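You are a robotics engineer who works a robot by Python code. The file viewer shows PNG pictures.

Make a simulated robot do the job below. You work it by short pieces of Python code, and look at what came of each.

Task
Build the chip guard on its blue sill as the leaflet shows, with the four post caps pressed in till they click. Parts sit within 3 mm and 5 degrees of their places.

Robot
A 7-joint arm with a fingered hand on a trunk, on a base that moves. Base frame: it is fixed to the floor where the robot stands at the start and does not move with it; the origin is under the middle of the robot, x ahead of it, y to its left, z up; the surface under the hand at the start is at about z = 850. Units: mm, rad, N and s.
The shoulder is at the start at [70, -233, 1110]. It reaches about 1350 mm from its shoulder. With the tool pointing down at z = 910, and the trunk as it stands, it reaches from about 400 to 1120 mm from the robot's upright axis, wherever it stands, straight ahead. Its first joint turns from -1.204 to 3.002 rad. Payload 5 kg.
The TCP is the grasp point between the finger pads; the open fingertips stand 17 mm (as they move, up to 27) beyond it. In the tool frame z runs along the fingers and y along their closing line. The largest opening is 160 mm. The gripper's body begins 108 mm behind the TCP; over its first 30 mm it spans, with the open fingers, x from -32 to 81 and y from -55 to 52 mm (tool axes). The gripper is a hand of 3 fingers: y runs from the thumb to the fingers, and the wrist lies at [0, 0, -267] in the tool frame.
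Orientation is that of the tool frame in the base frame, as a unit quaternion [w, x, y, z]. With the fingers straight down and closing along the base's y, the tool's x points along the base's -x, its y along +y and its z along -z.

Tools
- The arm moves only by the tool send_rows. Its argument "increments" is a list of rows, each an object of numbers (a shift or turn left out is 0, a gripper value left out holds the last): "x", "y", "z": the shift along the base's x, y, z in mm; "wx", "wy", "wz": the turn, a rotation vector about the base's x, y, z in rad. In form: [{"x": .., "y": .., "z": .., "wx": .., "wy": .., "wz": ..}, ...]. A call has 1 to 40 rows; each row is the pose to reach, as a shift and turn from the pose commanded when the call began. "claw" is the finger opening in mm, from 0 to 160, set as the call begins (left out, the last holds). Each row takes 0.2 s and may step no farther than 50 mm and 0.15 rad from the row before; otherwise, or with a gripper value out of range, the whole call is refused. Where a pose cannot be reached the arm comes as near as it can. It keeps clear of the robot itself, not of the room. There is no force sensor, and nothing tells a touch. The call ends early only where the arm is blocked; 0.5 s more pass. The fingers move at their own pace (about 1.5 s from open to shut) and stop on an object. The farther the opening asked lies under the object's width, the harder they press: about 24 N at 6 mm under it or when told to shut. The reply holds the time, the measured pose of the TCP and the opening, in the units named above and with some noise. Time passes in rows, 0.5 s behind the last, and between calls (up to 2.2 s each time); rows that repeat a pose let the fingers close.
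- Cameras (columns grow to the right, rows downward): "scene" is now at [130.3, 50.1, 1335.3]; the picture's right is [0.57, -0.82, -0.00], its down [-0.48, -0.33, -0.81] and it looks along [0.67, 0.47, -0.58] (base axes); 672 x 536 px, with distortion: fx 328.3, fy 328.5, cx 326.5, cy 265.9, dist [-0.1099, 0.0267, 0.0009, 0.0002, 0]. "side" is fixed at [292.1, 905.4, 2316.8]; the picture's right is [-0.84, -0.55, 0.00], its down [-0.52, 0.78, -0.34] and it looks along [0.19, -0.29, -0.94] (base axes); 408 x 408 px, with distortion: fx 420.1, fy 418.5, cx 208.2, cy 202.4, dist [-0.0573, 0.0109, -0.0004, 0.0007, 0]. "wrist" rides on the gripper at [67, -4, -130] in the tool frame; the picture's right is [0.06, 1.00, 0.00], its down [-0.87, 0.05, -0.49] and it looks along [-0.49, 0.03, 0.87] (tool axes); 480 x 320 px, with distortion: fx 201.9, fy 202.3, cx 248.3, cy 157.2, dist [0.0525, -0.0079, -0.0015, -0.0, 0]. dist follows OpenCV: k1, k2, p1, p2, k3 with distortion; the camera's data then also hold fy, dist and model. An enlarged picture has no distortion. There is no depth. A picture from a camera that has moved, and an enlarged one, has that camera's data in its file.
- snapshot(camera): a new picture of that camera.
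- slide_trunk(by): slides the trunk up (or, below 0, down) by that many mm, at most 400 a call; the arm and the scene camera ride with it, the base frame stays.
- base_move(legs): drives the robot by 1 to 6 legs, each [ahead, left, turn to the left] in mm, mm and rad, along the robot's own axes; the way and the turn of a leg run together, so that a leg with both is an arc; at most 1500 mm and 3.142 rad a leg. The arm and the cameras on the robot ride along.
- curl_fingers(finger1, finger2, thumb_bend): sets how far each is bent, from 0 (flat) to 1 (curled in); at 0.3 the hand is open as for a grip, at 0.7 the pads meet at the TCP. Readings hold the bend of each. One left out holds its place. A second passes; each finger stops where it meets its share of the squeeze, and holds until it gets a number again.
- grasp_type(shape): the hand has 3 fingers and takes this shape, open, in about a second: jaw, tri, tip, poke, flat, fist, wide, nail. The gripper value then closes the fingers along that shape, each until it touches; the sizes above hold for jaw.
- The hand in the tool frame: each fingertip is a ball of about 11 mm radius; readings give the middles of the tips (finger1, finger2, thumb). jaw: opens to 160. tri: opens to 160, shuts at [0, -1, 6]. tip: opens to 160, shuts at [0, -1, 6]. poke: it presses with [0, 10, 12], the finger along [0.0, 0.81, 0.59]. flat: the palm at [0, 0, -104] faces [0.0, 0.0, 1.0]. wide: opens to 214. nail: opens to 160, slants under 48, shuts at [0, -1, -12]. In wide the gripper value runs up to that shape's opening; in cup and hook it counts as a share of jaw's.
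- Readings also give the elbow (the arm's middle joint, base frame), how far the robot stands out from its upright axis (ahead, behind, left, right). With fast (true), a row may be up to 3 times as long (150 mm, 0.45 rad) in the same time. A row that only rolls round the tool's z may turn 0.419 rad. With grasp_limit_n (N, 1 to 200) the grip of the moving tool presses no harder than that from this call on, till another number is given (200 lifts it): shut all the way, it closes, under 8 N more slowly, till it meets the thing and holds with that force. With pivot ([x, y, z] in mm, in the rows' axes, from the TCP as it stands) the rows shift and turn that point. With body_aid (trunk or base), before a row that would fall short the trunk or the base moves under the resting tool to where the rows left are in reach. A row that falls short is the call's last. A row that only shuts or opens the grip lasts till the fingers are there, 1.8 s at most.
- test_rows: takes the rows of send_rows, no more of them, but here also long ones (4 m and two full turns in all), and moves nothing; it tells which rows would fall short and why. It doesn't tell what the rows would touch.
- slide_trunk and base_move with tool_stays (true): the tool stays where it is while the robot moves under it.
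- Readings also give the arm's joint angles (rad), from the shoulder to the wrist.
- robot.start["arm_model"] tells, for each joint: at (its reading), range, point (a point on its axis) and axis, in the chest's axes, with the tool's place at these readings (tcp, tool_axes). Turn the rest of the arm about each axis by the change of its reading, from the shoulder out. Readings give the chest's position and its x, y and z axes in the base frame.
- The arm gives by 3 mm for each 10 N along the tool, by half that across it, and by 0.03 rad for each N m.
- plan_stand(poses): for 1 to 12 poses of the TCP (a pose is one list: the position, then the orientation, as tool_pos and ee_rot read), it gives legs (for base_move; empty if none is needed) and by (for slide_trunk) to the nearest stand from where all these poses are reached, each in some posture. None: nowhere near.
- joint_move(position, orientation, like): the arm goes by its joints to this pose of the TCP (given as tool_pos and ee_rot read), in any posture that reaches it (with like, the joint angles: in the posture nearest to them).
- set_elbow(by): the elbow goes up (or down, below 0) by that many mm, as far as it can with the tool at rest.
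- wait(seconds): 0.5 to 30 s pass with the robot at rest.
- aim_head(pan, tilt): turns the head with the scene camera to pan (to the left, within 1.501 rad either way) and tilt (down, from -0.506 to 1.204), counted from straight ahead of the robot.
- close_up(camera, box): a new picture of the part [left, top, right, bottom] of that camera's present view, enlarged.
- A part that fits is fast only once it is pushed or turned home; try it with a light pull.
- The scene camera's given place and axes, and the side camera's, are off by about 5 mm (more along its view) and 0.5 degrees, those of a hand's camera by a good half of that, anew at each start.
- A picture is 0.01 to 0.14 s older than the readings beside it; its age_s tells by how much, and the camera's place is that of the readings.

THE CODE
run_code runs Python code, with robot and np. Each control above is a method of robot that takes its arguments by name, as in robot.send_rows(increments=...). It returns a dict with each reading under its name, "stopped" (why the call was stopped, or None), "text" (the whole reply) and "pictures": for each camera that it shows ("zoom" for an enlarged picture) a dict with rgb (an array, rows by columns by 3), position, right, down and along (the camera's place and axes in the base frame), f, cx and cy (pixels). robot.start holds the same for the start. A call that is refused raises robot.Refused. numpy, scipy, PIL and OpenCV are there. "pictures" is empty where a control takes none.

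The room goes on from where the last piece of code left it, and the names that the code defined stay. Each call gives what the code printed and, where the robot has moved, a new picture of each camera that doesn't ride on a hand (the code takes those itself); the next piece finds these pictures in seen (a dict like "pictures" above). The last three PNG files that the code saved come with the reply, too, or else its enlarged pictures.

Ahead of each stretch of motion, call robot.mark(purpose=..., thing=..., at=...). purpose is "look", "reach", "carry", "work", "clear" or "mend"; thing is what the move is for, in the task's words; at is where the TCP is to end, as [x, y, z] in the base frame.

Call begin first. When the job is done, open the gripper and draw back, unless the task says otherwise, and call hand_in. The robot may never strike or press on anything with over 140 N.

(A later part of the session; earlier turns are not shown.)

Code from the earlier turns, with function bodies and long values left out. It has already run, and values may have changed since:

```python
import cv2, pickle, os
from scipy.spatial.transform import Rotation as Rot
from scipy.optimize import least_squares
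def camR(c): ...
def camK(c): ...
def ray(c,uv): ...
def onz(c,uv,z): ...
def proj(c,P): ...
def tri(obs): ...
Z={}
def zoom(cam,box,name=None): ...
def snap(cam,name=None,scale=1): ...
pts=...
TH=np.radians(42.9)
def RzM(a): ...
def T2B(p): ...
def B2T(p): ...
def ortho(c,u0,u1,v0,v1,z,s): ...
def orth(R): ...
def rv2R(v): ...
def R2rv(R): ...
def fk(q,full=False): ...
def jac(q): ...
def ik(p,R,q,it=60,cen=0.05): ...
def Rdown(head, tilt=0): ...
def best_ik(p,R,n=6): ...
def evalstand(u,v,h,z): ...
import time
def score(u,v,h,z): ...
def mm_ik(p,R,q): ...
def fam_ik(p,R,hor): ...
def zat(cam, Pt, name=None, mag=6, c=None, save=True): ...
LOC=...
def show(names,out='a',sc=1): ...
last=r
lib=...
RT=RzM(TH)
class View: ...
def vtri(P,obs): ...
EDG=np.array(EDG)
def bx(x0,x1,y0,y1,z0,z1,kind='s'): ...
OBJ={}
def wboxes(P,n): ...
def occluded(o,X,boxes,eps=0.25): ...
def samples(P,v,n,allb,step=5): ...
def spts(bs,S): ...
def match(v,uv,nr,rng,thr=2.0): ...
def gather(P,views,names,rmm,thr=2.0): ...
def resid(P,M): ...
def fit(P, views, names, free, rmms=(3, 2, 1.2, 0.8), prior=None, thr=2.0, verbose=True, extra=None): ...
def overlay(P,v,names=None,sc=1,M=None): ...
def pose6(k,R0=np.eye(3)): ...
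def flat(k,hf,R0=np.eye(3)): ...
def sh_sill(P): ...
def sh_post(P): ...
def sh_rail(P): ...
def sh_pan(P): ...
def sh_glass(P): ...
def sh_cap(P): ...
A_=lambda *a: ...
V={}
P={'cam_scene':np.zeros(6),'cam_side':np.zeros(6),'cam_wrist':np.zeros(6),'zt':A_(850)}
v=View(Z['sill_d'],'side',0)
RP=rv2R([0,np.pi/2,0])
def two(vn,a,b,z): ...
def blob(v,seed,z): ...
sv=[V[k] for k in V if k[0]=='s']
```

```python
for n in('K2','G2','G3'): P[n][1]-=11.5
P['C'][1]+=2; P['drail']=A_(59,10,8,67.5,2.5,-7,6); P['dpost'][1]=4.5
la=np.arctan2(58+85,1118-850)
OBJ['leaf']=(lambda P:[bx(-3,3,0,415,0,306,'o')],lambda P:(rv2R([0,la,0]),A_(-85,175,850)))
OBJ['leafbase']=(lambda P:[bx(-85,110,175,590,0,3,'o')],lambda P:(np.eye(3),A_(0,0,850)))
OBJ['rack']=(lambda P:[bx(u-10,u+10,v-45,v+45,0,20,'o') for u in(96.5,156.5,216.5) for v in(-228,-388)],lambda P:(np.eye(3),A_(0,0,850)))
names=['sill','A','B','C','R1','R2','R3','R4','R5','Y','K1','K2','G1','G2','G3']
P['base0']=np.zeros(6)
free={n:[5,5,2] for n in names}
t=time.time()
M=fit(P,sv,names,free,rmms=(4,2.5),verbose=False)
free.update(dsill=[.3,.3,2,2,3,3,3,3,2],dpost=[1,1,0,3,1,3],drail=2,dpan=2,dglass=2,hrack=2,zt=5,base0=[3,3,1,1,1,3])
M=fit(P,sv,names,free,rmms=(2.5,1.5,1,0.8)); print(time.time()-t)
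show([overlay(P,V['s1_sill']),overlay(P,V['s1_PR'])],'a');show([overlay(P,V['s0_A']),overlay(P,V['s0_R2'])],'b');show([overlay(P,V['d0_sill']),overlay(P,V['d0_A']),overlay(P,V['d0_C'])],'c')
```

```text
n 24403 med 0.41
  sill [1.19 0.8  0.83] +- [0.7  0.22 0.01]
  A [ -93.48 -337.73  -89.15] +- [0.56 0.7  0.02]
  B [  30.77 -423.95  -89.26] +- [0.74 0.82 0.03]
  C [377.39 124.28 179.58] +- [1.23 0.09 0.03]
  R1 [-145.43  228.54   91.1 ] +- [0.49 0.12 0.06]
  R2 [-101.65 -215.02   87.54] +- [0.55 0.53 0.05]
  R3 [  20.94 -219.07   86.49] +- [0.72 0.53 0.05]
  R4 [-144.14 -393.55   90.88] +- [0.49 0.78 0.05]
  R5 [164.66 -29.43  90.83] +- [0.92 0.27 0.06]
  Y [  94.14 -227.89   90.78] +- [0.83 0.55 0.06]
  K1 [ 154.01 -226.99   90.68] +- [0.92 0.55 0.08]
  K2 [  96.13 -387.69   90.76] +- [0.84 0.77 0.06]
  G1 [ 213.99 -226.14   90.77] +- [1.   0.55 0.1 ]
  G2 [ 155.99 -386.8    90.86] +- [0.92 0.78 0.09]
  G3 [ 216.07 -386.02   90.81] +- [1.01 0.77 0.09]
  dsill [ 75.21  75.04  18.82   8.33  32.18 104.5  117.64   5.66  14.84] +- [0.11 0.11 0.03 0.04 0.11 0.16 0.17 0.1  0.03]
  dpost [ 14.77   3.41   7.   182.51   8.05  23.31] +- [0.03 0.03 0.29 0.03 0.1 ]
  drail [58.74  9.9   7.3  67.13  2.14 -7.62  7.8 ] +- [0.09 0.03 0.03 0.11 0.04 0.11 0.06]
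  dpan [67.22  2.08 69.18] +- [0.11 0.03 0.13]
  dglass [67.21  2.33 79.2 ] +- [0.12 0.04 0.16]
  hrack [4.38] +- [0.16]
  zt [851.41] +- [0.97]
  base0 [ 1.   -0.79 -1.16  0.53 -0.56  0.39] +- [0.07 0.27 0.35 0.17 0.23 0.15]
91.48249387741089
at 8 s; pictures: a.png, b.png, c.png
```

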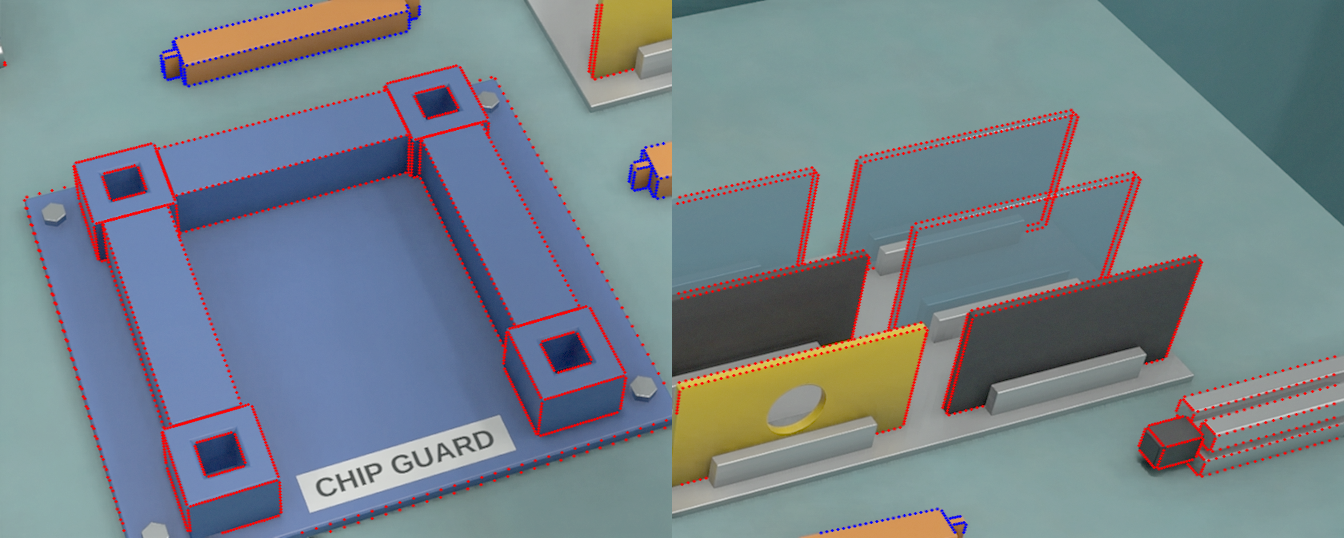

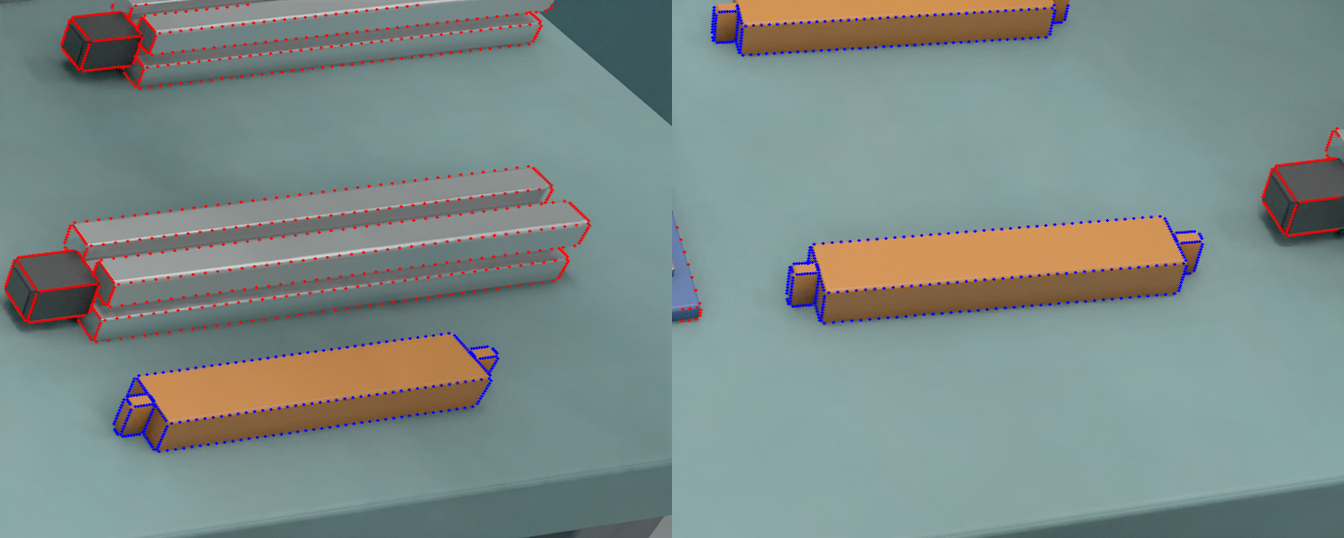

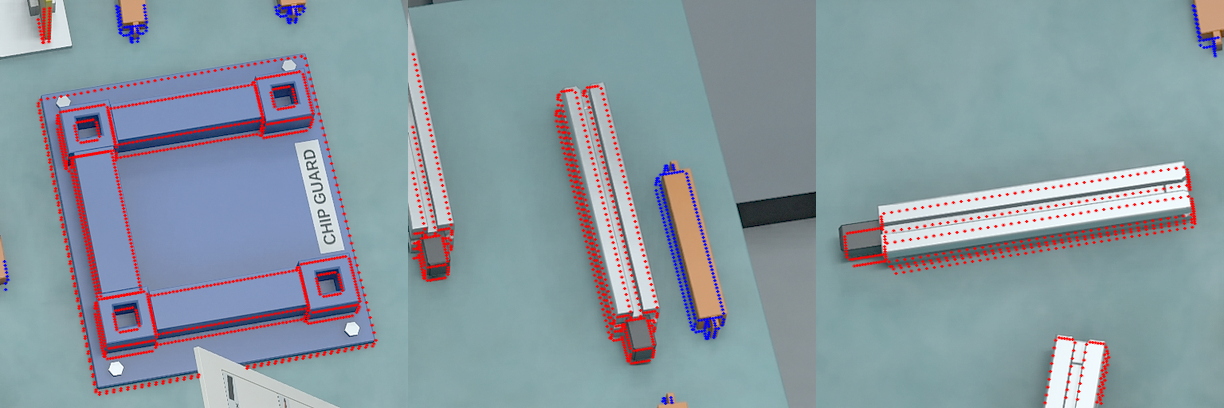

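```python
lib2=r'''
class Trk(dict):
    def __getitem__(s,k): s.used.add(k); return dict.__getitem__(s,k)
def fit(P,views,names,free,rmms=(3,2,1.2,0.8),prior=None,thr=2.0,verbose=True,extra=None):
    for k in free:
        if k not in P: P[k]=np.zeros(6)
    idx=[(k,i) for k,sg in free.items() for i in range(len(P[k])) if np.broadcast_to(sg,len(P[k]))[i]>0]
    sig=np.array([np.broadcast_to(free[k],len(P[k]))[i] for k,i in idx],float)
    mu=np.array([(prior[k] if prior and k in prior else (0*P[k] if k[:3] in('cam','fr_','bas') else P[k]))[i] for k,i in idx],float)
    for rmm in rmms:
        M=gather(P,views,names,rmm,thr)
        if not M: print('no edges'); return
        dep=[];R0=[]
        for m in M:
            T=Trk(P);T.used=set();R0+=resid(T,[m]);dep.append(T.used)
        ofs=np.cumsum([0]+[len(r) for r in R0]); e0=extra(P) if extra else np.zeros(0); ne=len(e0)
        r0=np.concatenate(R0+[e0]); J=np.zeros((len(r0),len(idx)))
        for j,(k,i) in enumerate(idx):
            P[k][i]+=0.02; ii=[a for a in range(len(M)) if k in dep[a]]
            for a,r in zip(ii,resid(P,[M[a] for a in ii])): J[ofs[a]:ofs[a+1],j]=(r-R0[a])/0.02
            if ne: J[-ne:,j]=(extra(P)-e0)/0.02
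            P[k][i]-=0.02
        x=np.array([P[k][i] for k,i in idx]); dx=np.zeros(len(idx))
        for it in range(12):
            r=r0+J@dx; c=max(1.0,rmm*1.2*(0.75**it)); w=0.1/(1+(r/c)**2)
            if ne: w[-ne:]=1
            A=(J.T*w)@J+np.diag(1/sig**2); dx=np.linalg.solve(A,-(J.T*w)@r0-(x-mu)/sig**2)
        for j,(k,i) in enumerate(idx): P[k][i]+=dx[j]
    r=np.concatenate(resid(P,M)); sd=np.sqrt(np.diag(np.linalg.inv(A)))
    if verbose:
        print('n',len(r),'med',round(float(np.median(np.abs(r))),2))
        for k in free:
            if verbose==2 or k[:3]!='fr_': print(' ',k,P[k],'+-',np.array([sd[j] for j,(kk,i) in enumerate(idx) if kk==k]))
    return M
'''
open('lib2.py','w').write(lib2); exec(lib2)
dv=[V[k] for k in V if k[0]=='d']
t=time.time()
fit(P,dv,['sill','R1','R2','R3','R4','R5'],{'cam_side':[5,5,8,9,9,9]},rmms=(7,5,3,2,1.2))
q=V['d0_D'].onz(P,[(176.5,358.5),(231.5,39)],881.4); d=q[1]-q[0]; P['D']=A_(q[0,0],q[0,1],np.degrees(np.arctan2(d[1],d[0])))
P['R6']=blob(V['d0_R6'],LOC['R6'],859)
P['htray']=A_(14); P['dcap']=A_(15,10)
q=V['d0_caps'].onz(P,[(187,68),(203,161),(220,256),(238,354)],875)
for i in range(4):
    n='c%d'%(i+1); P[n]=A_(q[i,0],q[i,1],0.8); OBJ[n]=(sh_cap,flat(n,lambda P:P['htray'][0]))
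fit(P,dv,['D','R6','c1','c2','c3','c4'],{n:[5,5,2] for n in ['D','R6','c1','c2','c3','c4']},rmms=(3,2,1.2))
print(time.time()-t)
show([overlay(P,V['d0_sill']),overlay(P,V['d0_caps']),overlay(P,V['d0_D'])],'c')
show([overlay(P,V['w0'],sc=2)],'a');show([overlay(P,V['s0_D']),overlay(P,V['s0_caps'])],'b')
```

```text
n 4792 med 0.63
  cam_side [-4.67  0.27 -2.77  2.37 -2.66  6.71] +- [1.58 1.25 0.51 0.79 1.02 0.38]
n 1304 med 0.61
  D [ 325.63  381.45 -107.47] +- [0.12 0.17 0.06]
  R6 [220.15 430.22  90.59] +- [0.08 0.24 0.12]
  c1 [158.28 220.65   0.73] +- [0.19 0.23 0.91]
  c2 [157.7  275.71   0.71] +- [0.23 0.23 1.  ]
  c3 [156.89 330.92   0.78] +- [0.18 0.21 0.89]
  c4 [156.16 385.83   0.77] +- [0.17 0.18 0.77]
17.98299241065979
at 8 s; pictures: c.png, a.png, b.png
```

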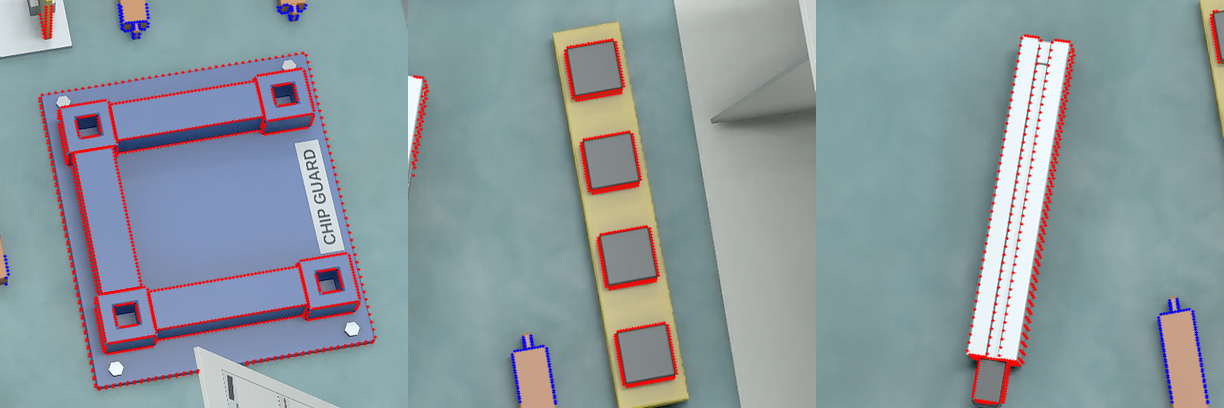

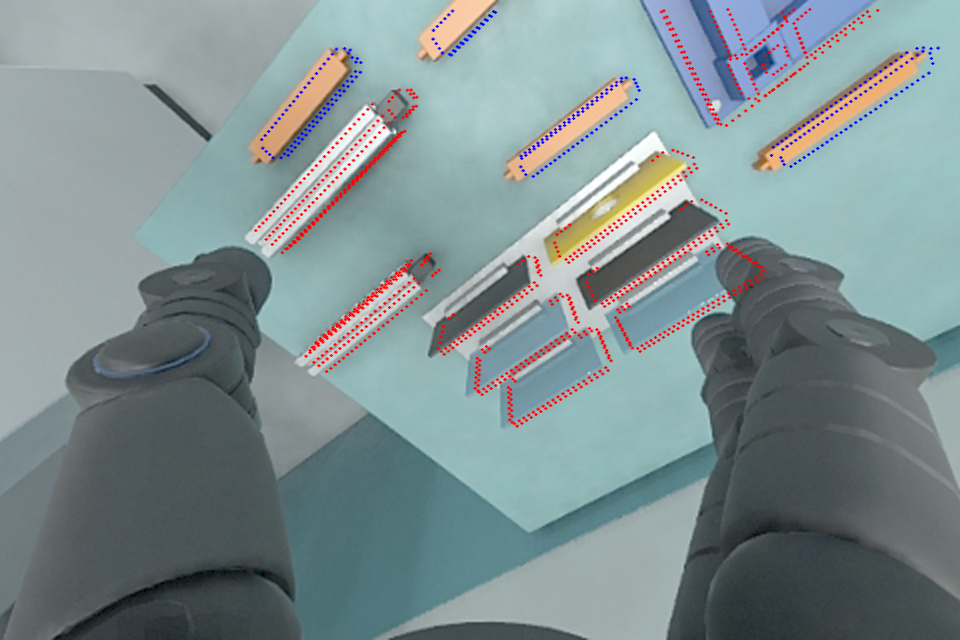

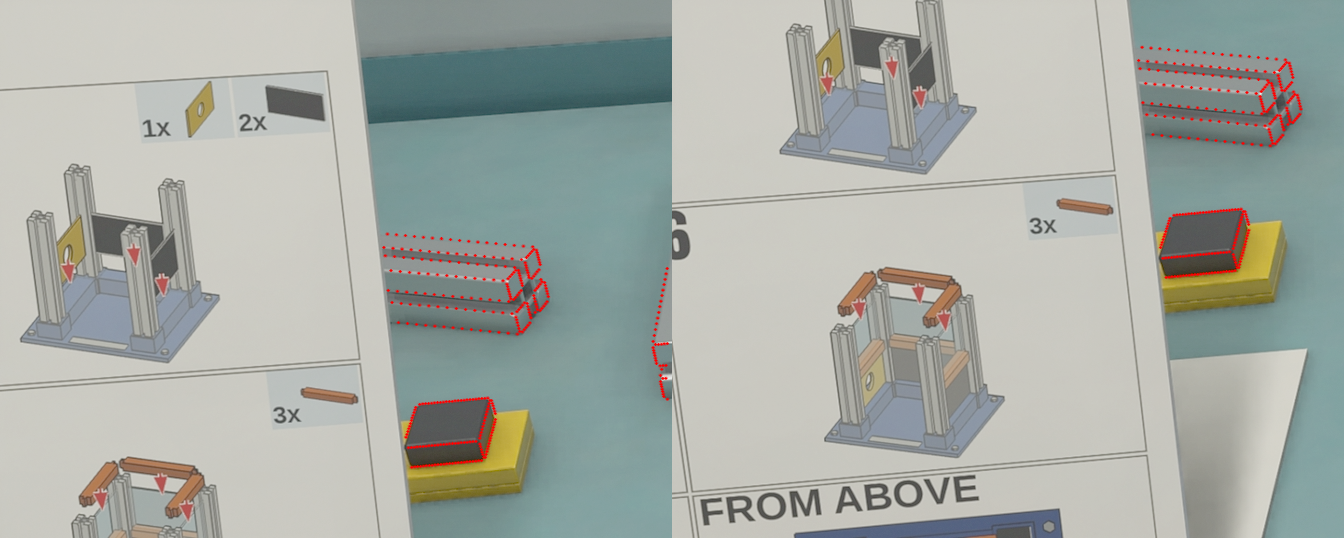

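```python
def zview(cam,Pt,frame,mag=6,name=None,c=None):
    c=c or snap(cam); v0=View(c,cam,frame); H,W=c['rgb'].shape[:2]
    u,v=v0.proj(P,Pt)[0]; w=W/mag/2; h=H/mag/2
    u=np.clip(u,w,W-w-1); v=np.clip(v,h,H-h-1)
    z=zoom(cam,[u-w,v-h,u+w,v+h]); vv=View(z,cam,frame,name or '')
    if name: V[name]=vv
    return vv
c=snap('wrist')
for k in['C','D','caps','R5','R6','sBR','PL','R3','sBL']: zview('wrist',LOC[k],1,4,'w1_'+k,c)
def darkmask(v):
    g=cv2.GaussianBlur(v.rgb.max(2),(0,0),1); m=(g<62).astype(np.uint8)
    n,lab,st,_=cv2.connectedComponentsWithStats(m); ids=set(lab[-1,:])-{0}
    return cv2.dilate(np.isin(lab,list(ids)).astype(np.uint8),np.ones((7,7)))>0
V['w0'].mask=darkmask(V['w0']);V['w1'].mask=darkmask(V['w1'])
allp=['sill','A','B','C','D','R1','R2','R3','R4','R5','R6','Y','K1','K2','G1','G2','G3','c1','c2','c3','c4']
# coarse per-frame registration from hand-picked points
def ex0(P):
    so=OBJ['sill'][1](P); X=[so[0]@A_(75,-75,32.5)+so[1], so[0]@A_(89,-107,9)+so[1]]
    for n,x in(('R3',A_(67,0,7)),('R3',A_(-67,0,7)),('R4',A_(67,0,7)),('R4',A_(-67,0,7)),('R5',A_(-67,0,7)),('R5',A_(67,0,7))):
        R,t=OBJ[n][1](P); X.append(R@x+t)
    return X
X=ex0(P); uv=np.array([(760,62),(714,105),(631,82),(505,177),(346,50),(252,160),(754,166),(926,53)])/2-0.25
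print(V['w0'].proj(P,X)-uv)
r=least_squares(lambda c:np.r_[(V['w0'].proj({**P,'fr_wrist_0':c},X)-uv).ravel(),c/10],np.zeros(6)); print(r.x); P['fr_wrist_0']=r.x.copy()
fit(P,[V['w0']],allp,{'fr_wrist_0':20},rmms=(4,3,2),verbose=2)
show([overlay(P,V['w0'],sc=2)],'a')
show([overlay(P,V['w1_C']),overlay(P,V['w1_caps']),overlay(P,V['w1_sBR'])],'b')
```

```text
[[ 7.66 -1.25]
 [ 7.18 -0.25]
 [ 7.05 -2.24]
 [ 5.33 -0.71]
 [ 5.21 -1.45]
 [ 5.22 -0.72]
 [ 9.38  0.36]
 [ 8.3  -1.67]]
[ 9.73 -1.41 -3.97  3.85 -1.31 -1.86]
n 723 med 0.69
  fr_wrist_0 [10.35 -1.97 -2.09  1.47  0.08 -1.48] +- [1.65 2.32 0.86 5.55 3.31 1.52]
at 8 s; pictures: a.png, b.png
```

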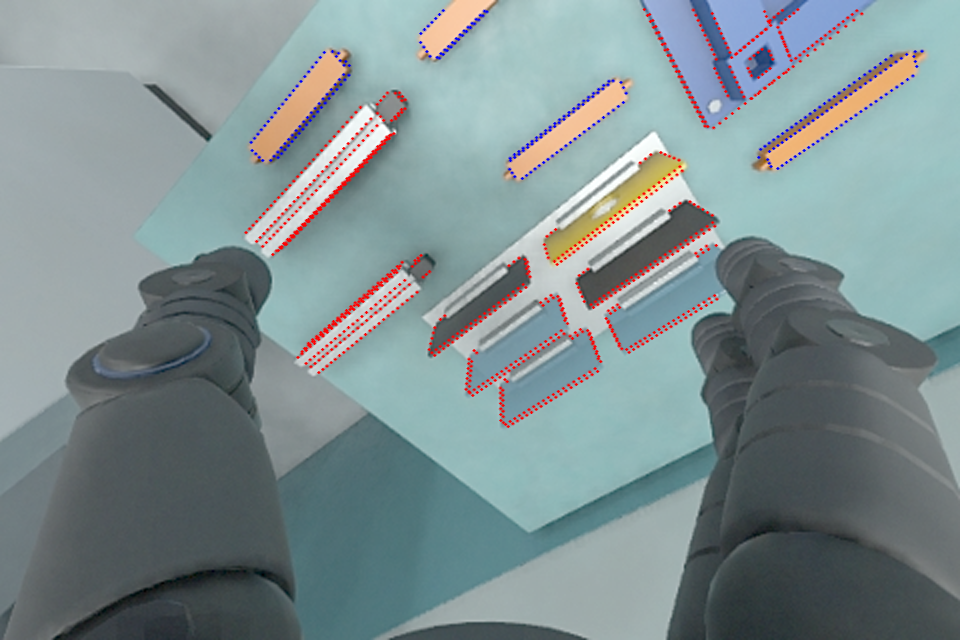

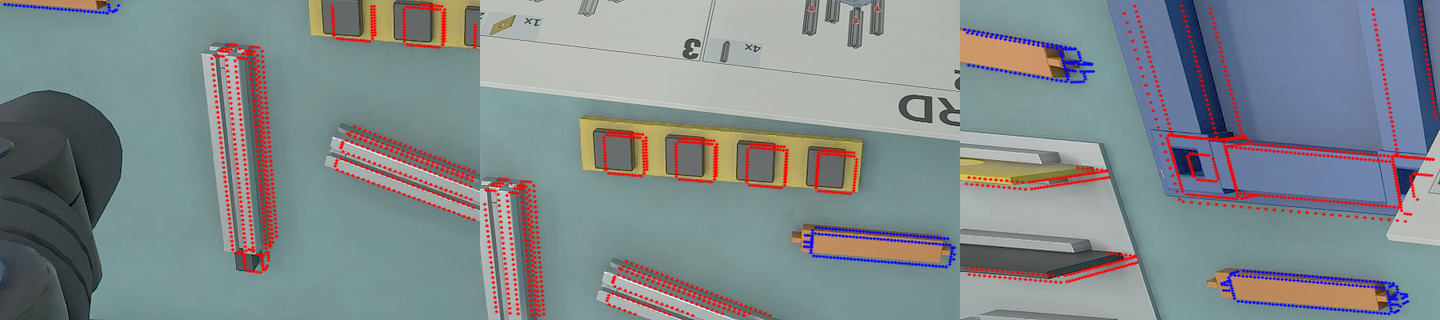

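```python
w1=[V[k] for k in V if k[:3]=='w1_']
V['w1_C'].mask=darkmask(V['w1_C'])
P['fr_wrist_1']=A_(9,2,-1,0,0,0)
fit(P,w1,allp,{'fr_wrist_1':20},rmms=(5,3,2,1.2),verbose=2)
def gfree():
    f={n:[15,15,3] for n in allp}
    f.update(dsill=[.02,.02,2,2,3,3,3,3,2],dpost=[1,1,0,3,1,3],drail=2,dpan=2,dglass=2,hrack=2,htray=3,dcap=2,zt=10,base0=[2,2,.7,.7,.7,2],cam_scene=[5,5,8,9,9,9],cam_side=[5,5,8,9,9,9],cam_wrist=[3,3,4,5,5,5])
    return f
f=gfree(); f.update(fr_wrist_0=[.6,.6,.6,1.5,1.5,1.5],fr_wrist_1=[.6,.6,.6,1.5,1.5,1.5],fr_scene_0=[.7,.7,.7,1,1,1],fr_scene_1=[.7,.7,.7,1,1,1])
P['dsill'][:2]=75
sv=[V[k] for k in['s0_sill','s1_sill','s0_A','s1_A','s0_PL','s1_PR','s0_R1','s1_R1','s0_C','s1_C','s0_caps','s0_R2','s1_R2']]
dv=[V['d0_'+k] for k in['sill','A','C','D','caps','R1','PL','R2']]
t=time.time()
fit(P,sv+dv+w1+[V['w0']],allp,f,rmms=(1.5,1.0),prior={'dsill':A_(75,75,19,8.5,32,104,118,6,15)},verbose=2); print(time.time()-t)
def tipsT(r):
    R=RT.T@Rot.from_quat(np.roll(r['ee_rot'],-1)).as_matrix(); return B2T(r['tool_pos'])+np.array(r['fingertips'])@R.T
def circ(v,X,rad=11,sc=1):
    im=cv2.resize((np.sqrt(v.rgb/255.)*255).astype(np.uint8),None,fx=sc,fy=sc,interpolation=cv2.INTER_CUBIC); R,o=v.pose(P)
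    for x in X:
        d=(x-o)/np.linalg.norm(x-o); a=np.cross(d,[0.3,0.5,0.8]); a/=np.linalg.norm(a); b=np.cross(d,a); t=np.linspace(0,6.28,50)[:,None]
        for u in (v.proj(P,x+rad*(a*np.cos(t)+b*np.sin(t)))+.5)*sc-.5: cv2.circle(im,(int(u[0]*16),int(u[1]*16)),14,(255,0,0),-1,cv2.LINE_AA,4)
    return im
X=tipsT(robot.start)
show([circ(View(Z['hand_s2'],'scene',0),X),circ(View(Z['hand_d'],'side',0),X)],'a'); show([circ(V['w1'],tipsT(last),sc=2)],'b')
```

```text
n 5625 med 0.71
  fr_wrist_1 [ 7.34  4.43  3.47 -2.32 -0.14 -2.75] +- [0.47 0.54 0.4  0.77 0.73 0.27]
n 19982 med 0.5
  sill [-3.04 -2.71  0.93] +- [1.45 1.54 0.14]
  A [ -96.5  -341.54  -89.01] +- [1.87 1.46 0.14]
  B [  28.21 -427.83  -89.21] +- [2.03 1.61 0.15]
  C [374.42 121.27 179.64] +- [1.43 2.15 0.14]
  D [ 320.82  378.25 -107.37] +- [1.48 2.06 0.15]
  R1 [-149.83  224.59   91.2 ] +- [1.37 1.39 0.16]
  R2 [-105.19 -218.57   87.64] +- [1.69 1.44 0.16]
  R3 [  17.52 -222.55   86.57] +- [1.7  1.57 0.16]
  R4 [-147.35 -397.08   90.99] +- [1.97 1.42 0.16]
  R5 [161.06 -32.85  90.97] +- [1.49 1.78 0.16]
  R6 [215.32 426.37  90.66] +- [1.5  1.89 0.18]
  Y [  90.34 -231.06   90.85] +- [1.71 1.67 0.16]
  K1 [ 150.3  -230.15   90.8 ] +- [1.71 1.76 0.17]
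  K2 [  92.79 -390.95   90.88] +- [1.96 1.69 0.19]
  G1 [ 210.32 -229.23   90.9 ] +- [1.71 1.86 0.17]
  G2 [ 152.74 -390.09   90.95] +- [1.97 1.78 0.2 ]
  G3 [ 212.78 -389.18   90.96] +- [1.97 1.88 0.2 ]
  c1 [153.86 217.15   1.03] +- [1.39 1.76 0.51]
  c2 [153.08 272.09   0.83] +- [1.4  1.77 0.76]
  c3 [152.27 327.12   0.77] +- [1.43 1.77 0.77]
  c4 [151.49 381.98   0.76] +- [1.46 1.77 0.79]
  dsill [ 75.01  74.99  18.83   8.4   32.54 104.05 117.5    6.21  14.73] +- [0.02 0.02 0.04 0.07 0.11 0.08 0.08 0.13 0.03]
  dpost [ 14.56   3.53   7.   182.71   8.04  23.43] +- [0.03 0.04 0.21 0.05 0.15]
  drail [58.68  9.77  7.38 67.13  2.14 -7.5   7.91] +- [0.06 0.03 0.04 0.09 0.06 0.21 0.12]
  dpan [67.18  2.15 69.07] +- [0.09 0.04 0.18]
  dglass [67.26  2.33 79.1 ] +- [0.11 0.05 0.19]
  hrack [4.94] +- [0.19]
  htray [14.19] +- [0.26]
  dcap [14.83  9.72] +- [0.06 0.27]
  zt [852.02] +- [2.72]
  base0 [ 0.49  0.37  0.24  0.15 -0.18  0.62] +- [0.97 0.85 0.54 0.62 0.6  1.01]
  cam_scene [ 5.41  2.95 -1.71 -1.75  0.96  1.04] +- [1.46 2.2  2.19 0.93 1.99 1.75]
  cam_side [-3.4  -3.42 -0.55  2.17 -4.07  8.98] +- [2.23 2.22 2.62 0.85 1.33 2.32]
  cam_wrist [ 4.2  -0.85 -0.27 -0.75 -1.31 -0.68] +- [1.54 1.71 2.53 1.59 1.85 2.28]
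  fr_wrist_0 [ 0.16 -0.   -0.28 -0.17 -0.44 -0.17] +- [0.58 0.58 0.55 1.42 1.36 1.22]
  fr_wrist_1 [ 0.   -0.03  0.27  0.1   0.32  0.11] +- [0.58 0.57 0.55 1.37 1.32 1.21]
  fr_scene_0 [ 0.24  0.01  0.13  0.07  0.03 -0.3 ] +- [0.65 0.61 0.62 0.79 0.85 0.82]
  fr_scene_1 [-0.13  0.05 -0.14 -0.1  -0.02  0.31] +- [0.65 0.61 0.62 0.79 0.84 0.82]
32.10358929634094
at 8 s; pictures: a.png, b.png
```

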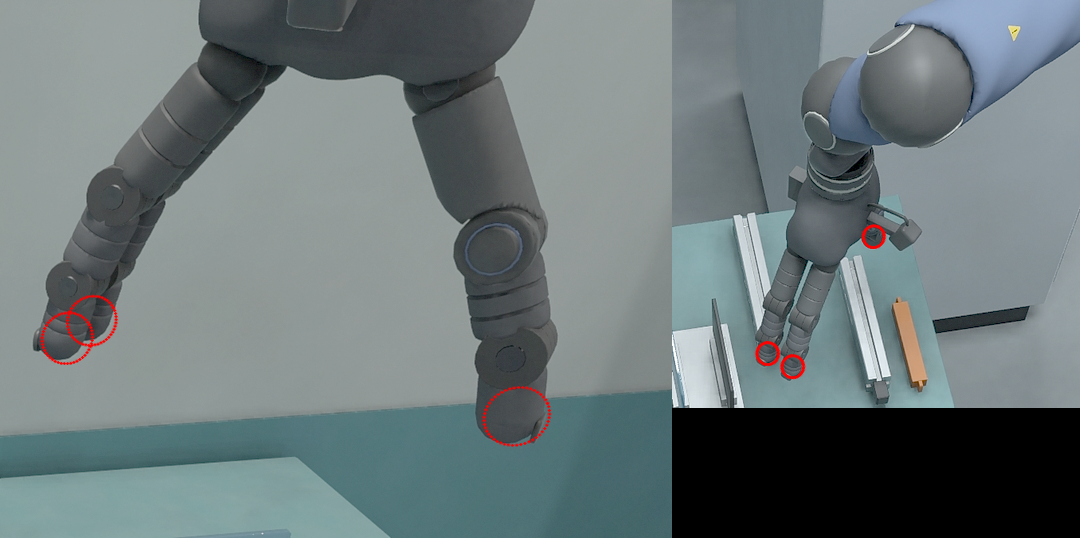

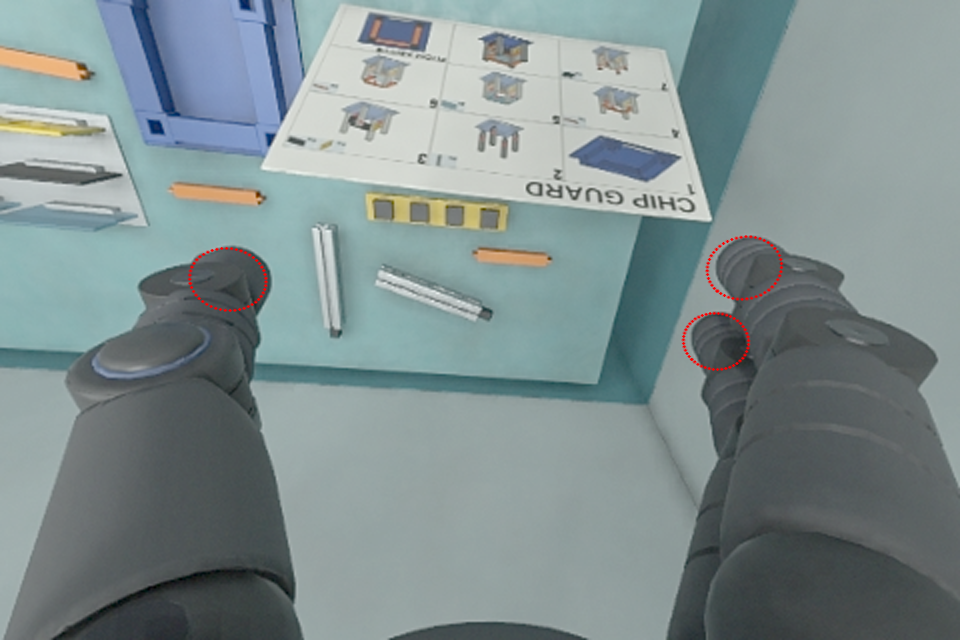

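```python
lib3=r'''
from scipy.spatial.transform import Slerp
# nominal mount of the wrist camera in the tool frame
def _mount():
    c=robot.start['pictures']['wrist']; Rt=Rot.from_quat(np.roll(robot.start['ee_rot'],-1)).as_matrix()
    return camR(c)@Rt, Rt.T@(np.array(c['position'])-robot.start['tool_pos'])
def meas(r):
    return B2T(r['tool_pos']), RT.T@Rot.from_quat(np.roll(r['ee_rot'],-1)).as_matrix()
def plan(wps,start=None,sm=2.0):
    # wps: (p,R[,mm per row[,rad per row]])
    p0,R0=start or CMD; ps=[np.array(p0,float)];Rs=[R0];ts=[0.]
    for w in wps:
        p=np.array(w[0],float);R=Rs[-1] if w[1] is None else w[1];v=w[2] if len(w)>2 else 46;om=w[3] if len(w)>3 else 0.135
        ts.append(ts[-1]+max(np.linalg.norm(p-ps[-1])/v,np.linalg.norm(R2rv(R@Rs[-1].T))/om,1e-3));ps.append(p);Rs.append(R)
    ts=np.array(ts);ps=np.array(ps); n=max(1,int(np.ceil(ts[-1]+sm-0.05))); ts*=max((n-sm)/ts[-1],1e-3) if n>sm else 1
    sl=Slerp(ts,Rot.from_matrix(np.array(Rs))); out=[]
    for k in range(1,n+1):
        tt=np.clip(k-np.linspace(0,sm,21),0,ts[-1])
        out.append((np.array([np.interp(tt,ts,ps[:,i]).mean() for i in range(3)]),sl(tt).mean().as_matrix()))
    out[-1]=(ps[-1],Rs[-1])
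    return out
def rows_of(path,start):
    L=[]
    for p,R in path:
        d=RT@(p-start[0]);w=RT@R2rv(R@start[1].T)
        L.append(dict(x=float(d[0]),y=float(d[1]),z=float(d[2]),wx=float(w[0]),wy=float(w[1]),wz=float(w[2])))
    return L
def test(path):
    if len(path)>40: path=[path[i] for i in np.unique(np.round(np.linspace(0,len(path)-1,40)).astype(int))]
    r=robot.test_rows(increments=rows_of(path,CMD)); return r['text'].split('\nfingertips')[0]
def pose_str(p,R):
    return 'p=%s head=%.2f z=%s'%(np.round(p,1),np.degrees(np.arctan2(-R[0,1],-R[1,1]*-1))*0+np.degrees(np.arctan2(R[0,1],-R[1,1])),np.round(R[:,2],3).tolist())
def report(r):
    p,R=meas(r)
    print('t=%.1f'%r['time'],'TCP',np.round(p,1),'meas-cmd',np.round(p-CMD[0],1),'rot(deg)',np.round(np.degrees(R2rv(R@CMD[1].T)),2),'w',r['grip_width'],'stopped:',r['stopped'])
    print('   q',r['joint angles'],'elbow',np.round(B2T(r['elbow'])),'chest z',r['chest position'][2],'tips',r['fingertips'])
def run(path,claw=None,quiet=False,**kw):
    global CMD,last,FR
    for i in range(0,len(path),40):
        part=path[i:i+40]; a=dict(kw)
        if claw is not None and i==0: a['claw']=float(claw)
        r=robot.send_rows(increments=rows_of(part,CMD),**a); last=r; FR+=1; LOG.append((FR,r['time'],part[-1],{k:v for k,v in r.items() if k!='pictures'}))
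        if r['stopped']:
            print('STOPPED',r['text']); CMD=meas(r); return r
        CMD=part[-1]
    if not quiet: report(r)
    return r
def go(wps,claw=None,sm=2.0,**kw): return run(plan(wps,sm=sm),claw,**kw)
def grip(w,**kw): return run([CMD],w,**kw)
def mark(purpose,thing,p): robot.mark(purpose=purpose,thing=thing,at=[float(round(x,1)) for x in T2B(p)])
def chest(r=None):
    r=r or last; return B2T(r['chest position']),RT.T@orth(np.array(r['chest axes']).T)
def sdist(X,boxes):
    D=[]
    for R,c,h,k in boxes:
        q=np.abs((X-c)@R)-h; D.append(np.linalg.norm(np.maximum(q,0),axis=1)+np.minimum(q.max(1),0))
    return np.min(D,axis=0)
def hand_spheres(w):
    L=[]
    for x,sg,r in((15,1,11),(-15,1,11),(0,-1,13)):
        tip=A_(x,sg*(w/2+r-1),10); base=A_(x,sg*38,-105); kn=A_(x,sg*max(w/2+r+6,(w/2+r+38)/2+12),-45)
        for t in np.linspace(0,1,5): L.append(np.r_[tip+(kn-tip)*t,r+(2 if t>0.3 else 0)]); L.append(np.r_[kn+(base-kn)*t,r+3])
    for y in(-22,0,22): L.append(A_(0,y,-138,35))
    for z in(-180,-210): L.append(A_(0,0,z,36))
    L+=[A_(0,0,-240,45),A_(0,0,-267,52),A_(67,-4,-124,17),A_(76,-4,-142,17),A_(45,-4,-150,12)]
    return np.array(L)
def simq(path,q=None,low=0.02):
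    c,Rc=chest(); q=np.array(last['joint angles'] if q is None else q,float); out=[]
    for p,R in path:
        q,e,ps=ik(Rc.T@(p-c),Rc.T@R,q,12,0.0); out.append((q,e,ps@Rc.T+c))
    return out
def clear(path,w=60,skip=(),held=None,arm=True,thr=25):
    H=hand_spheres(w); B={n:[b for b in wboxes(P,n) if b[3]!='h'] for n in OBJ if n not in skip}
    B['table']=[(np.eye(3),A_(150,0,P['zt'][0]-20),A_(342,625,20),'s')]
    sq=simq(path) if arm else None; res={}
    for i,(p,R) in enumerate(path):
        parts={'hand':(H[:,:3]@R.T+p,H[:,3])}
        if held is not None: parts['held']=(held[:,:3]@R.T+p,held[:,3])
        if arm:
            ps=sq[i][2]; t=np.linspace(0,1,10)[:,None]
            parts['arm']=(np.r_[ps[3]+(ps[4]-ps[3])*t,ps[4]+(ps[5]-ps[4])*t[::3]],np.r_[np.linspace(75,55,10),np.full(4,52)])
        for k,(X,r) in parts.items():
            for n,b in B.items():
                d=(sdist(X,b)-r).min()
                if d<thr and d<res.get((k,n),(1e9,))[0]: res[(k,n)]=(round(float(d),1),i)
    s='%d rows; near: %s'%(len(path),res)
    if arm: s+='\n   sim q %s elbow %s maxerr %.3f'%(sq[-1][0],np.round(sq[-1][2][3]),max(a[1] for a in sq))
    return s
'''
open('lib3.py','w').write(lib3); exec(lib3)
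LOG=[];FR=1;CMD=meas(last); print(CMD)
PHI=20
def post_grasp(n,s=105,hc=17.5,tipz=10,phi=None):
    phi=PHI if phi is None else phi
    R,t=OBJ[n][1](P); Rg=Rdown(P[n][2],-phi); b=t+R@A_(0,0,s); b[2]=P['zt'][0]+hc
    return b-Rg[:,2]*tipz,Rg
g,Rg=post_grasp('C'); pre=g-Rg[:,2]*100; print(g,pre)
path=plan([([190,200,1220],Rdown(180,-8)),(pre-Rg[:,2]*60,Rg),(pre,Rg,30)])
print(clear(path,60,thr=80)); print(test(path))
```

```text
(array([  36.  ,  376.76, 1374.6 ]), array([[-1.  , -0.04, -0.  ],
       [-0.04,  1.  ,  0.  ],
       [ 0.  ,  0.  , -1.  ]]))
[266.   121.95 878.92] [231.8  122.17 972.89]
15 rows; near: {('hand', 'leaf'): (47.9, 11), ('hand', 'C'): (70.3, 14)}
   sim q [ 1.91  0.43 -2.14  1.77 -1.02 -0.12  1.35] elbow [ -44. -230. 1495.] maxerr 0.000
every row is in reach
at 8 s; pictures: scene, side
```

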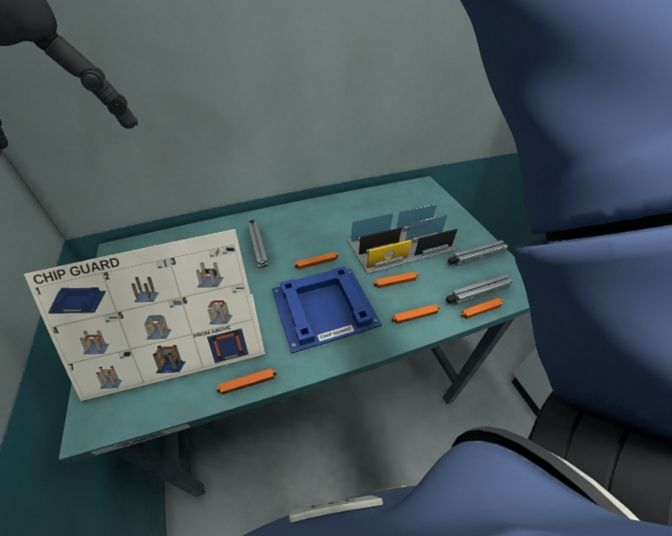

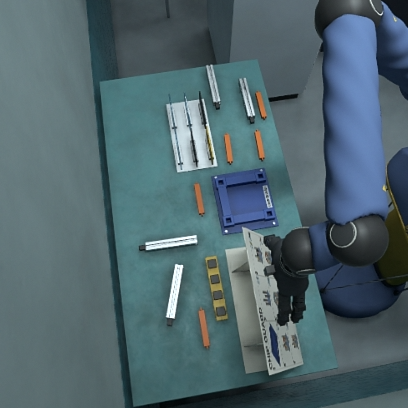

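```python
path=plan([([200,165,1210],Rdown(180,-10)),(pre-Rg[:,2]*20,Rg),(pre,Rg,30)])
print(clear(path,60,thr=80))
mark('reach','post',g)
r=run(path,claw=56)
cw=snap('wrist','w2',2)
```

```text
15 rows; near: {('hand', 'leaf'): (51.6, 12), ('hand', 'C'): (70.3, 14)}
   sim q [ 1.91  0.43 -2.14  1.77 -1.02 -0.12  1.35] elbow [ -44. -230. 1494.] maxerr 0.000
t=11.8 TCP [230.4 123.6 976.5] meas-cmd [-1.4  1.5  3.6] rot(deg) [0.17 0.16 0.1 ] w 55.4 stopped: None
   q [1.932, 0.422, -2.15, 1.789, -1.021, -0.113, 1.375] elbow [ -47. -224. 1507.] chest z 1337.3 tips [[14.1, 37.9, 5.2], [-15.7, 38.2, 6.0], [0.1, -40.3, 5.3]]
at 12 s; pictures: scene, side, w2.png
```

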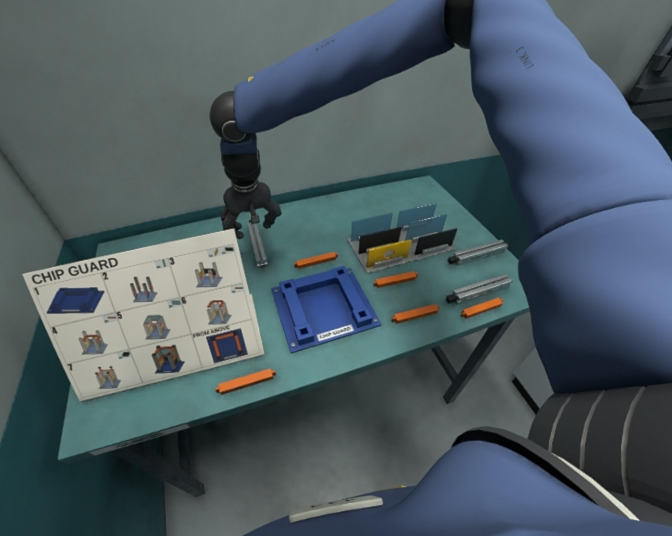

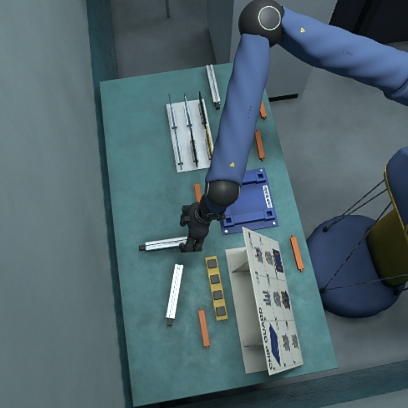

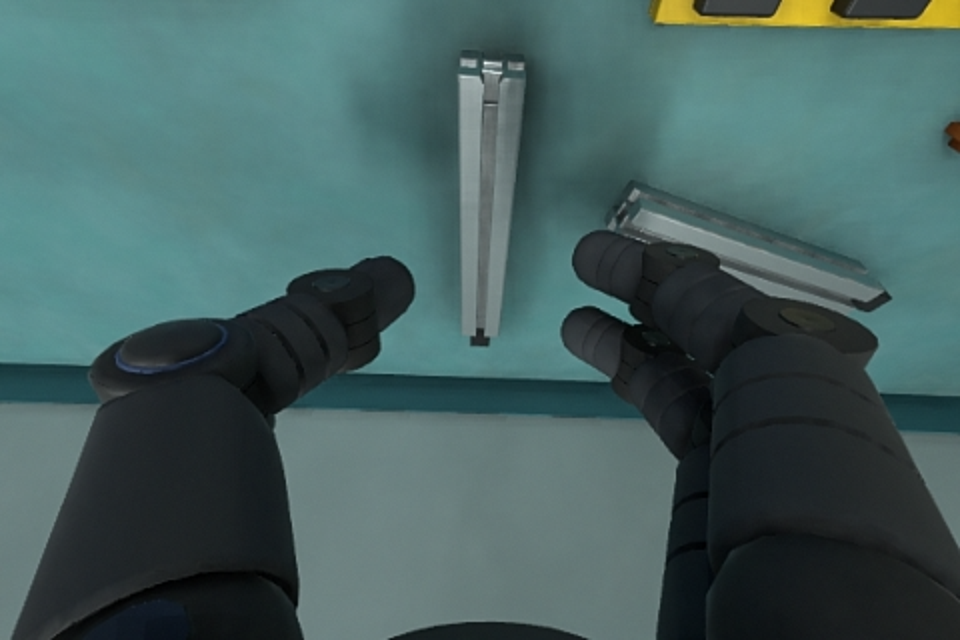

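```python
r=robot.snapshot(camera='wrist'); print(r.keys()); print(r['text'])
MR,Mp=_mount()
def toolpose(c):
    R=(camR(c)@RT).T@MR; return B2T(c['position'])-R@Mp,R
for c in(cw,r['pictures']['wrist']):
    p,R=toolpose(c); print(p-CMD[0],np.degrees(R2rv(R@CMD[1].T)),c['age_s'])
p,R=meas(last);print(p-CMD[0],np.degrees(R2rv(R@CMD[1].T)))
v=zview('scene',p+A_(-20,0,50),2,6,'s2_hand'); d=zview('side',p+A_(-20,0,50),2,6,'d2_hand')
show([circ(v,tipsT(last)),circ(d,tipsT(last))],'a')
```

```text
dict_keys(['stopped', 'text', 'taken', 'pictures'])
taken
[-3.44  2.54  1.55] [0.09 0.11 0.1 ] 0.046
[-3.44  2.54  1.55] [0.09 0.11 0.1 ] 0.046
[-1.42  1.47  3.61] [0.17 0.16 0.1 ]
at 12 s; pictures: a.png
```

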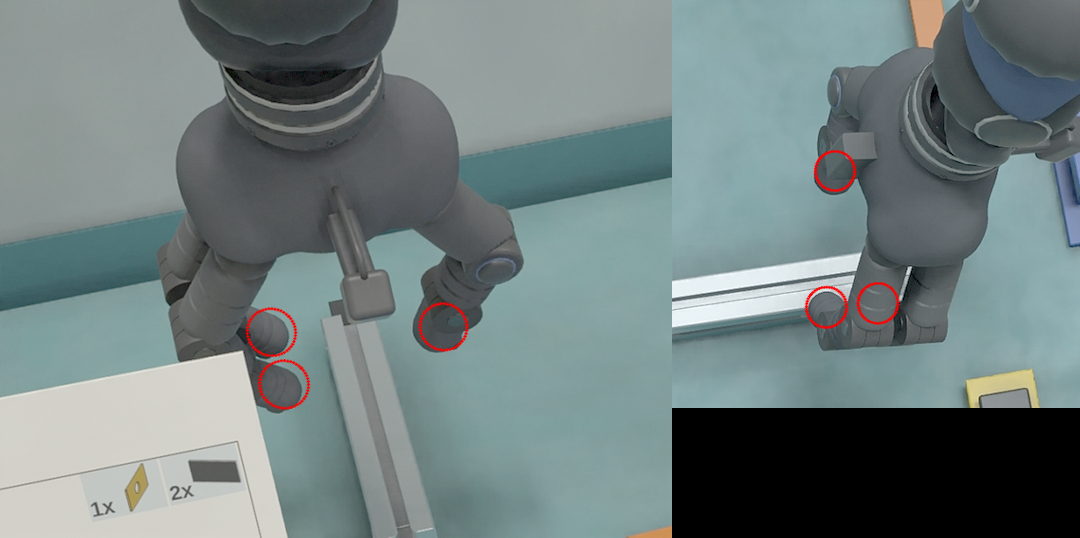

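```python
print(last['text']); print(last['pictures'].keys())
for k,c in last['pictures'].items(): print(k,c['position'],c['along'].tolist(),c['age_s'])
print(cw['position'],cw['along'].tolist()); print({k:(c['position'],c['along'].tolist()) for k,c in seen.items()}); c=snap('scene'); print(c['position'],c['along'].tolist())
print(Mp,MR)
p,R=toolpose(Z['w1']); print(p,R)
c,Rc=chest(); pf,Rf=fk(last['joint angles']); print(Rc@pf+c, meas(last)[0])
```

```text
time: 11.8
tool_pos: [562.6, 627.9, 976.5]
ee_rot: [0.16, -0.358, 0.918, 0.064]
grip_width: 55.4
shape: jaw
bend: [0.56, 0.56, 0.56]
fingertips: [[14.1, 37.9, 5.2], [-15.7, 38.2, 6.0], [0.1, -40.3, 5.3]]
joint angles: [1.932, 0.422, -2.15, 1.789, -1.021, -0.113, 1.375]
elbow: [596.5, 184.2, 1506.7]
joints allow a turn about the tool's z of: [1.745, -4.538]
trunk travel left (down, up): [-730.0, 210.0]
robot x, y, heading: [-109.7, 87.4, 0.787]
stands out: [892.0, 280.0, 280.0, 532.0]
chest position: [-104.1, 89.0, 1337.3]
chest axes: [[0.7055, 0.7087, -0.005], [-0.7087, 0.7056, 0.003], [0.0056, 0.0015, 1.0]]
head pan, tilt: [-0.361, 0.799]
dict_keys([])
[ 486.7  552.1 1074. ] [0.5361, 0.5356, -0.6525]
{'scene': (array([   8.4,  159.4, 1547.1]), [0.6308, 0.2873, -0.7208]), 'side': (array([ 292.1,  905.4, 2316.8]), [0.189, -0.287, -0.9391])}
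[   8.4  159.4 1547.1] [0.6308, 0.2873, -0.7208]
[  65.     -5.24 -129.41] [[ 0.06  1.    0.  ]
 [-0.87  0.05 -0.49]
 [-0.49  0.03  0.87]]
[  35.46  377.19 1375.22] [[-1.   -0.04 -0.  ]
 [-0.04  1.    0.  ]
 [ 0.    0.   -1.  ]]
[226.11 124.76 978.72] [230.38 123.64 976.5 ]
at 12 s; pictures: none, as the robot has not moved
```

```python
lib4=r'''
Mp=A_(66.6,-4.3,-129.7)
WF={}  # frame -> (camera R, camera p, readings)
def regframe(f,c,r):
    WF[f]=(camR(c)@RT,B2T(c['position']),r)
def toolP(P,f):
    R,p,_=WF[f]; k='fr_wrist_%s'%f
    if k in P: c=P[k]; p=p+R.T@c[:3]; R=rv2R(c[3:]*1e-3)@R
    if f==0:
        c=P['base0']; Rb=rv2R(c[3:]*1e-3); o=np.array([-609,47,1110.]); p=Rb@(p-o)+o+c[:3]; R=R@Rb.T
    Rt=R.T@MR; return p-Rt@Mp,Rt
def tipn(f):
    t=np.array(WF[f][2]['fingertips']).copy()
    if WF[f][2]['shape']=='jaw':
        t[:,0]=(15,-15,0); t[:2,1]=t[:2,1].mean(); t[:,2]=0.3*t[:,2]+0.7*A_(5.9,5.9,5.3)
    return t
def tipcirc(P,v,f,i,ang):
    p,R=toolP(P,f); x=p+R@(tipn(f)[i]+P['tipoff'][3*(i==2):3*(i==2)+3]); _,o=v.pose(P); d=(x-o); L=np.linalg.norm(d); d/=L
    w=WF[f][2]['grip_width']; a=np.radians(np.interp(w,[0,56,160],[55,42,-8])); dist=R@A_(0,np.sin(a)*(1 if i==2 else -1),np.cos(a))
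    e1=dist-d*(dist@d); s=np.linalg.norm(e1); e1/=s; e2=np.cross(d,e1); r=P['rtip'][int(i==2)]
    return x-d*r*r/L+r*(np.outer(np.cos(ang),e1)+np.outer(np.sin(ang),e2)),v.K[0,0]/L
def tipmatch(P,items,rmm):
    T=[]
    for v,f,i,a0,a1 in items:
        ang=np.radians(np.linspace(a0,a1,16)); X,ppm=tipcirc(P,v,f,i,ang); uv=v.proj(P,X); d=v.proj(P,tipcirc(P,v,f,i,ang+0.01)[0])-uv; d/=np.linalg.norm(d,axis=1)[:,None]; nr=np.c_[-d[:,1],d[:,0]]
        ok,q,g=match(v,uv,nr,np.full(len(uv),rmm*ppm),8); T.append((v,f,i,ang[ok],q[ok],nr[ok],1/(ppm*1.5)))
    return T
def tipres(P,T):
    return np.concatenate([((v.proj(P,tipcirc(P,v,f,i,ang)[0])-q)*nr).sum(1)*w for v,f,i,ang,q,nr,w in T])
def tippic(T,v,sc=1):
    im=cv2.resize((np.sqrt(v.rgb/255.)*255).astype(np.uint8),None,fx=sc,fy=sc,interpolation=cv2.INTER_CUBIC)
    for vv,f,i,ang,q,nr,w in T:
        if vv is not v: continue
        for pts_,col in((v.proj(P,tipcirc(P,v,f,i,ang)[0]),(255,0,0)),(q,(255,255,0))):
            for u in (pts_+.5)*sc-.5: cv2.circle(im,(int(u[0]*16),int(u[1]*16)),16,col,-1,cv2.LINE_AA,4)
    return im
'''
open('lib4.py','w').write(lib4); exec(lib4)
P['rtip']=A_(9.5,11.5); P['tipoff']=np.zeros(6)
regframe(0,Z['w0'],robot.start); regframe(2,cw,last)
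regframe(1,Z['w1'],{'fingertips':[[14.8,90.2,6.1],[-15.7,90.1,5.4],[-0.6,-92.3,5.3]],'shape':'jaw','grip_width':159.6,'tool_pos':[248.15,680.9,1374.6]})
V['w2']=View(cw,'wrist',2,'w2'); V['w2'].mask=darkmask(V['w2'])
p,R=toolP(P,2)
zview('wrist',p+A_(0,0,-8),2,3,'w2_tips',cw); zview('wrist',[215,121,880],2,3,'w2_top',cw); zview('wrist',[290,280,870],2,3,'w2_D',cw); zview('wrist',[165,230,870],2,4,'w2_cap',cw)
for k in('w2_tips','w2_D'): V[k].mask=cv2.dilate((cv2.GaussianBlur(V[k].rgb.max(2),(0,0),1.5)<62).astype(np.uint8),np.ones((9,9)))>0
zview('scene',[0,0,880],2,5,'s2_sill'); zview('scene',LOC['R1'],2,6,'s2_R1'); zview('scene',LOC['A'],2,6,'s2_A')
V['s0_hand']=View(Z['hand_s2'],'scene',0)
fit(P,[V['s2_sill'],V['s2_R1'],V['s2_A']],allp,{'fr_scene_2':2},rmms=(2,1),verbose=2)
fit(P,[V[k] for k in('w2','w2_tips','w2_top','w2_D','w2_cap')],['C','D','c1','c2'],{'fr_wrist_2':3},rmms=(4,2.5,1.5,1),verbose=2)
items=[(V['w2_tips'],2,i,-70,70) for i in range(3)]+[(V['s2_hand'],2,i,-80,80) for i in range(3)]+[(V['s0_hand'],0,0,-80,30),(V['s0_hand'],0,2,-10,80)]
T=tipmatch(P,items,4)
show([tippic(T,V['w2_tips']),tippic(T,V['s2_hand'])],'a'); show([tippic(T,V['s0_hand'])],'b');show([overlay(P,V[k]) for k in('w2_tips','w2_top','w2_D')],'c')
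```

```text
n 2670 med 0.53
  fr_scene_2 [0.03 0.06 0.   0.04 0.06 0.45] +- [0.44 0.52 0.2  0.58 0.49 0.17]
n 772 med 1.05
  fr_wrist_2 [-0.27  1.54 -1.9   5.2  -3.47  0.35] +- [0.53 0.58 0.4  2.33 1.93 1.53]
at 12 s; pictures: a.png, b.png, c.png
```

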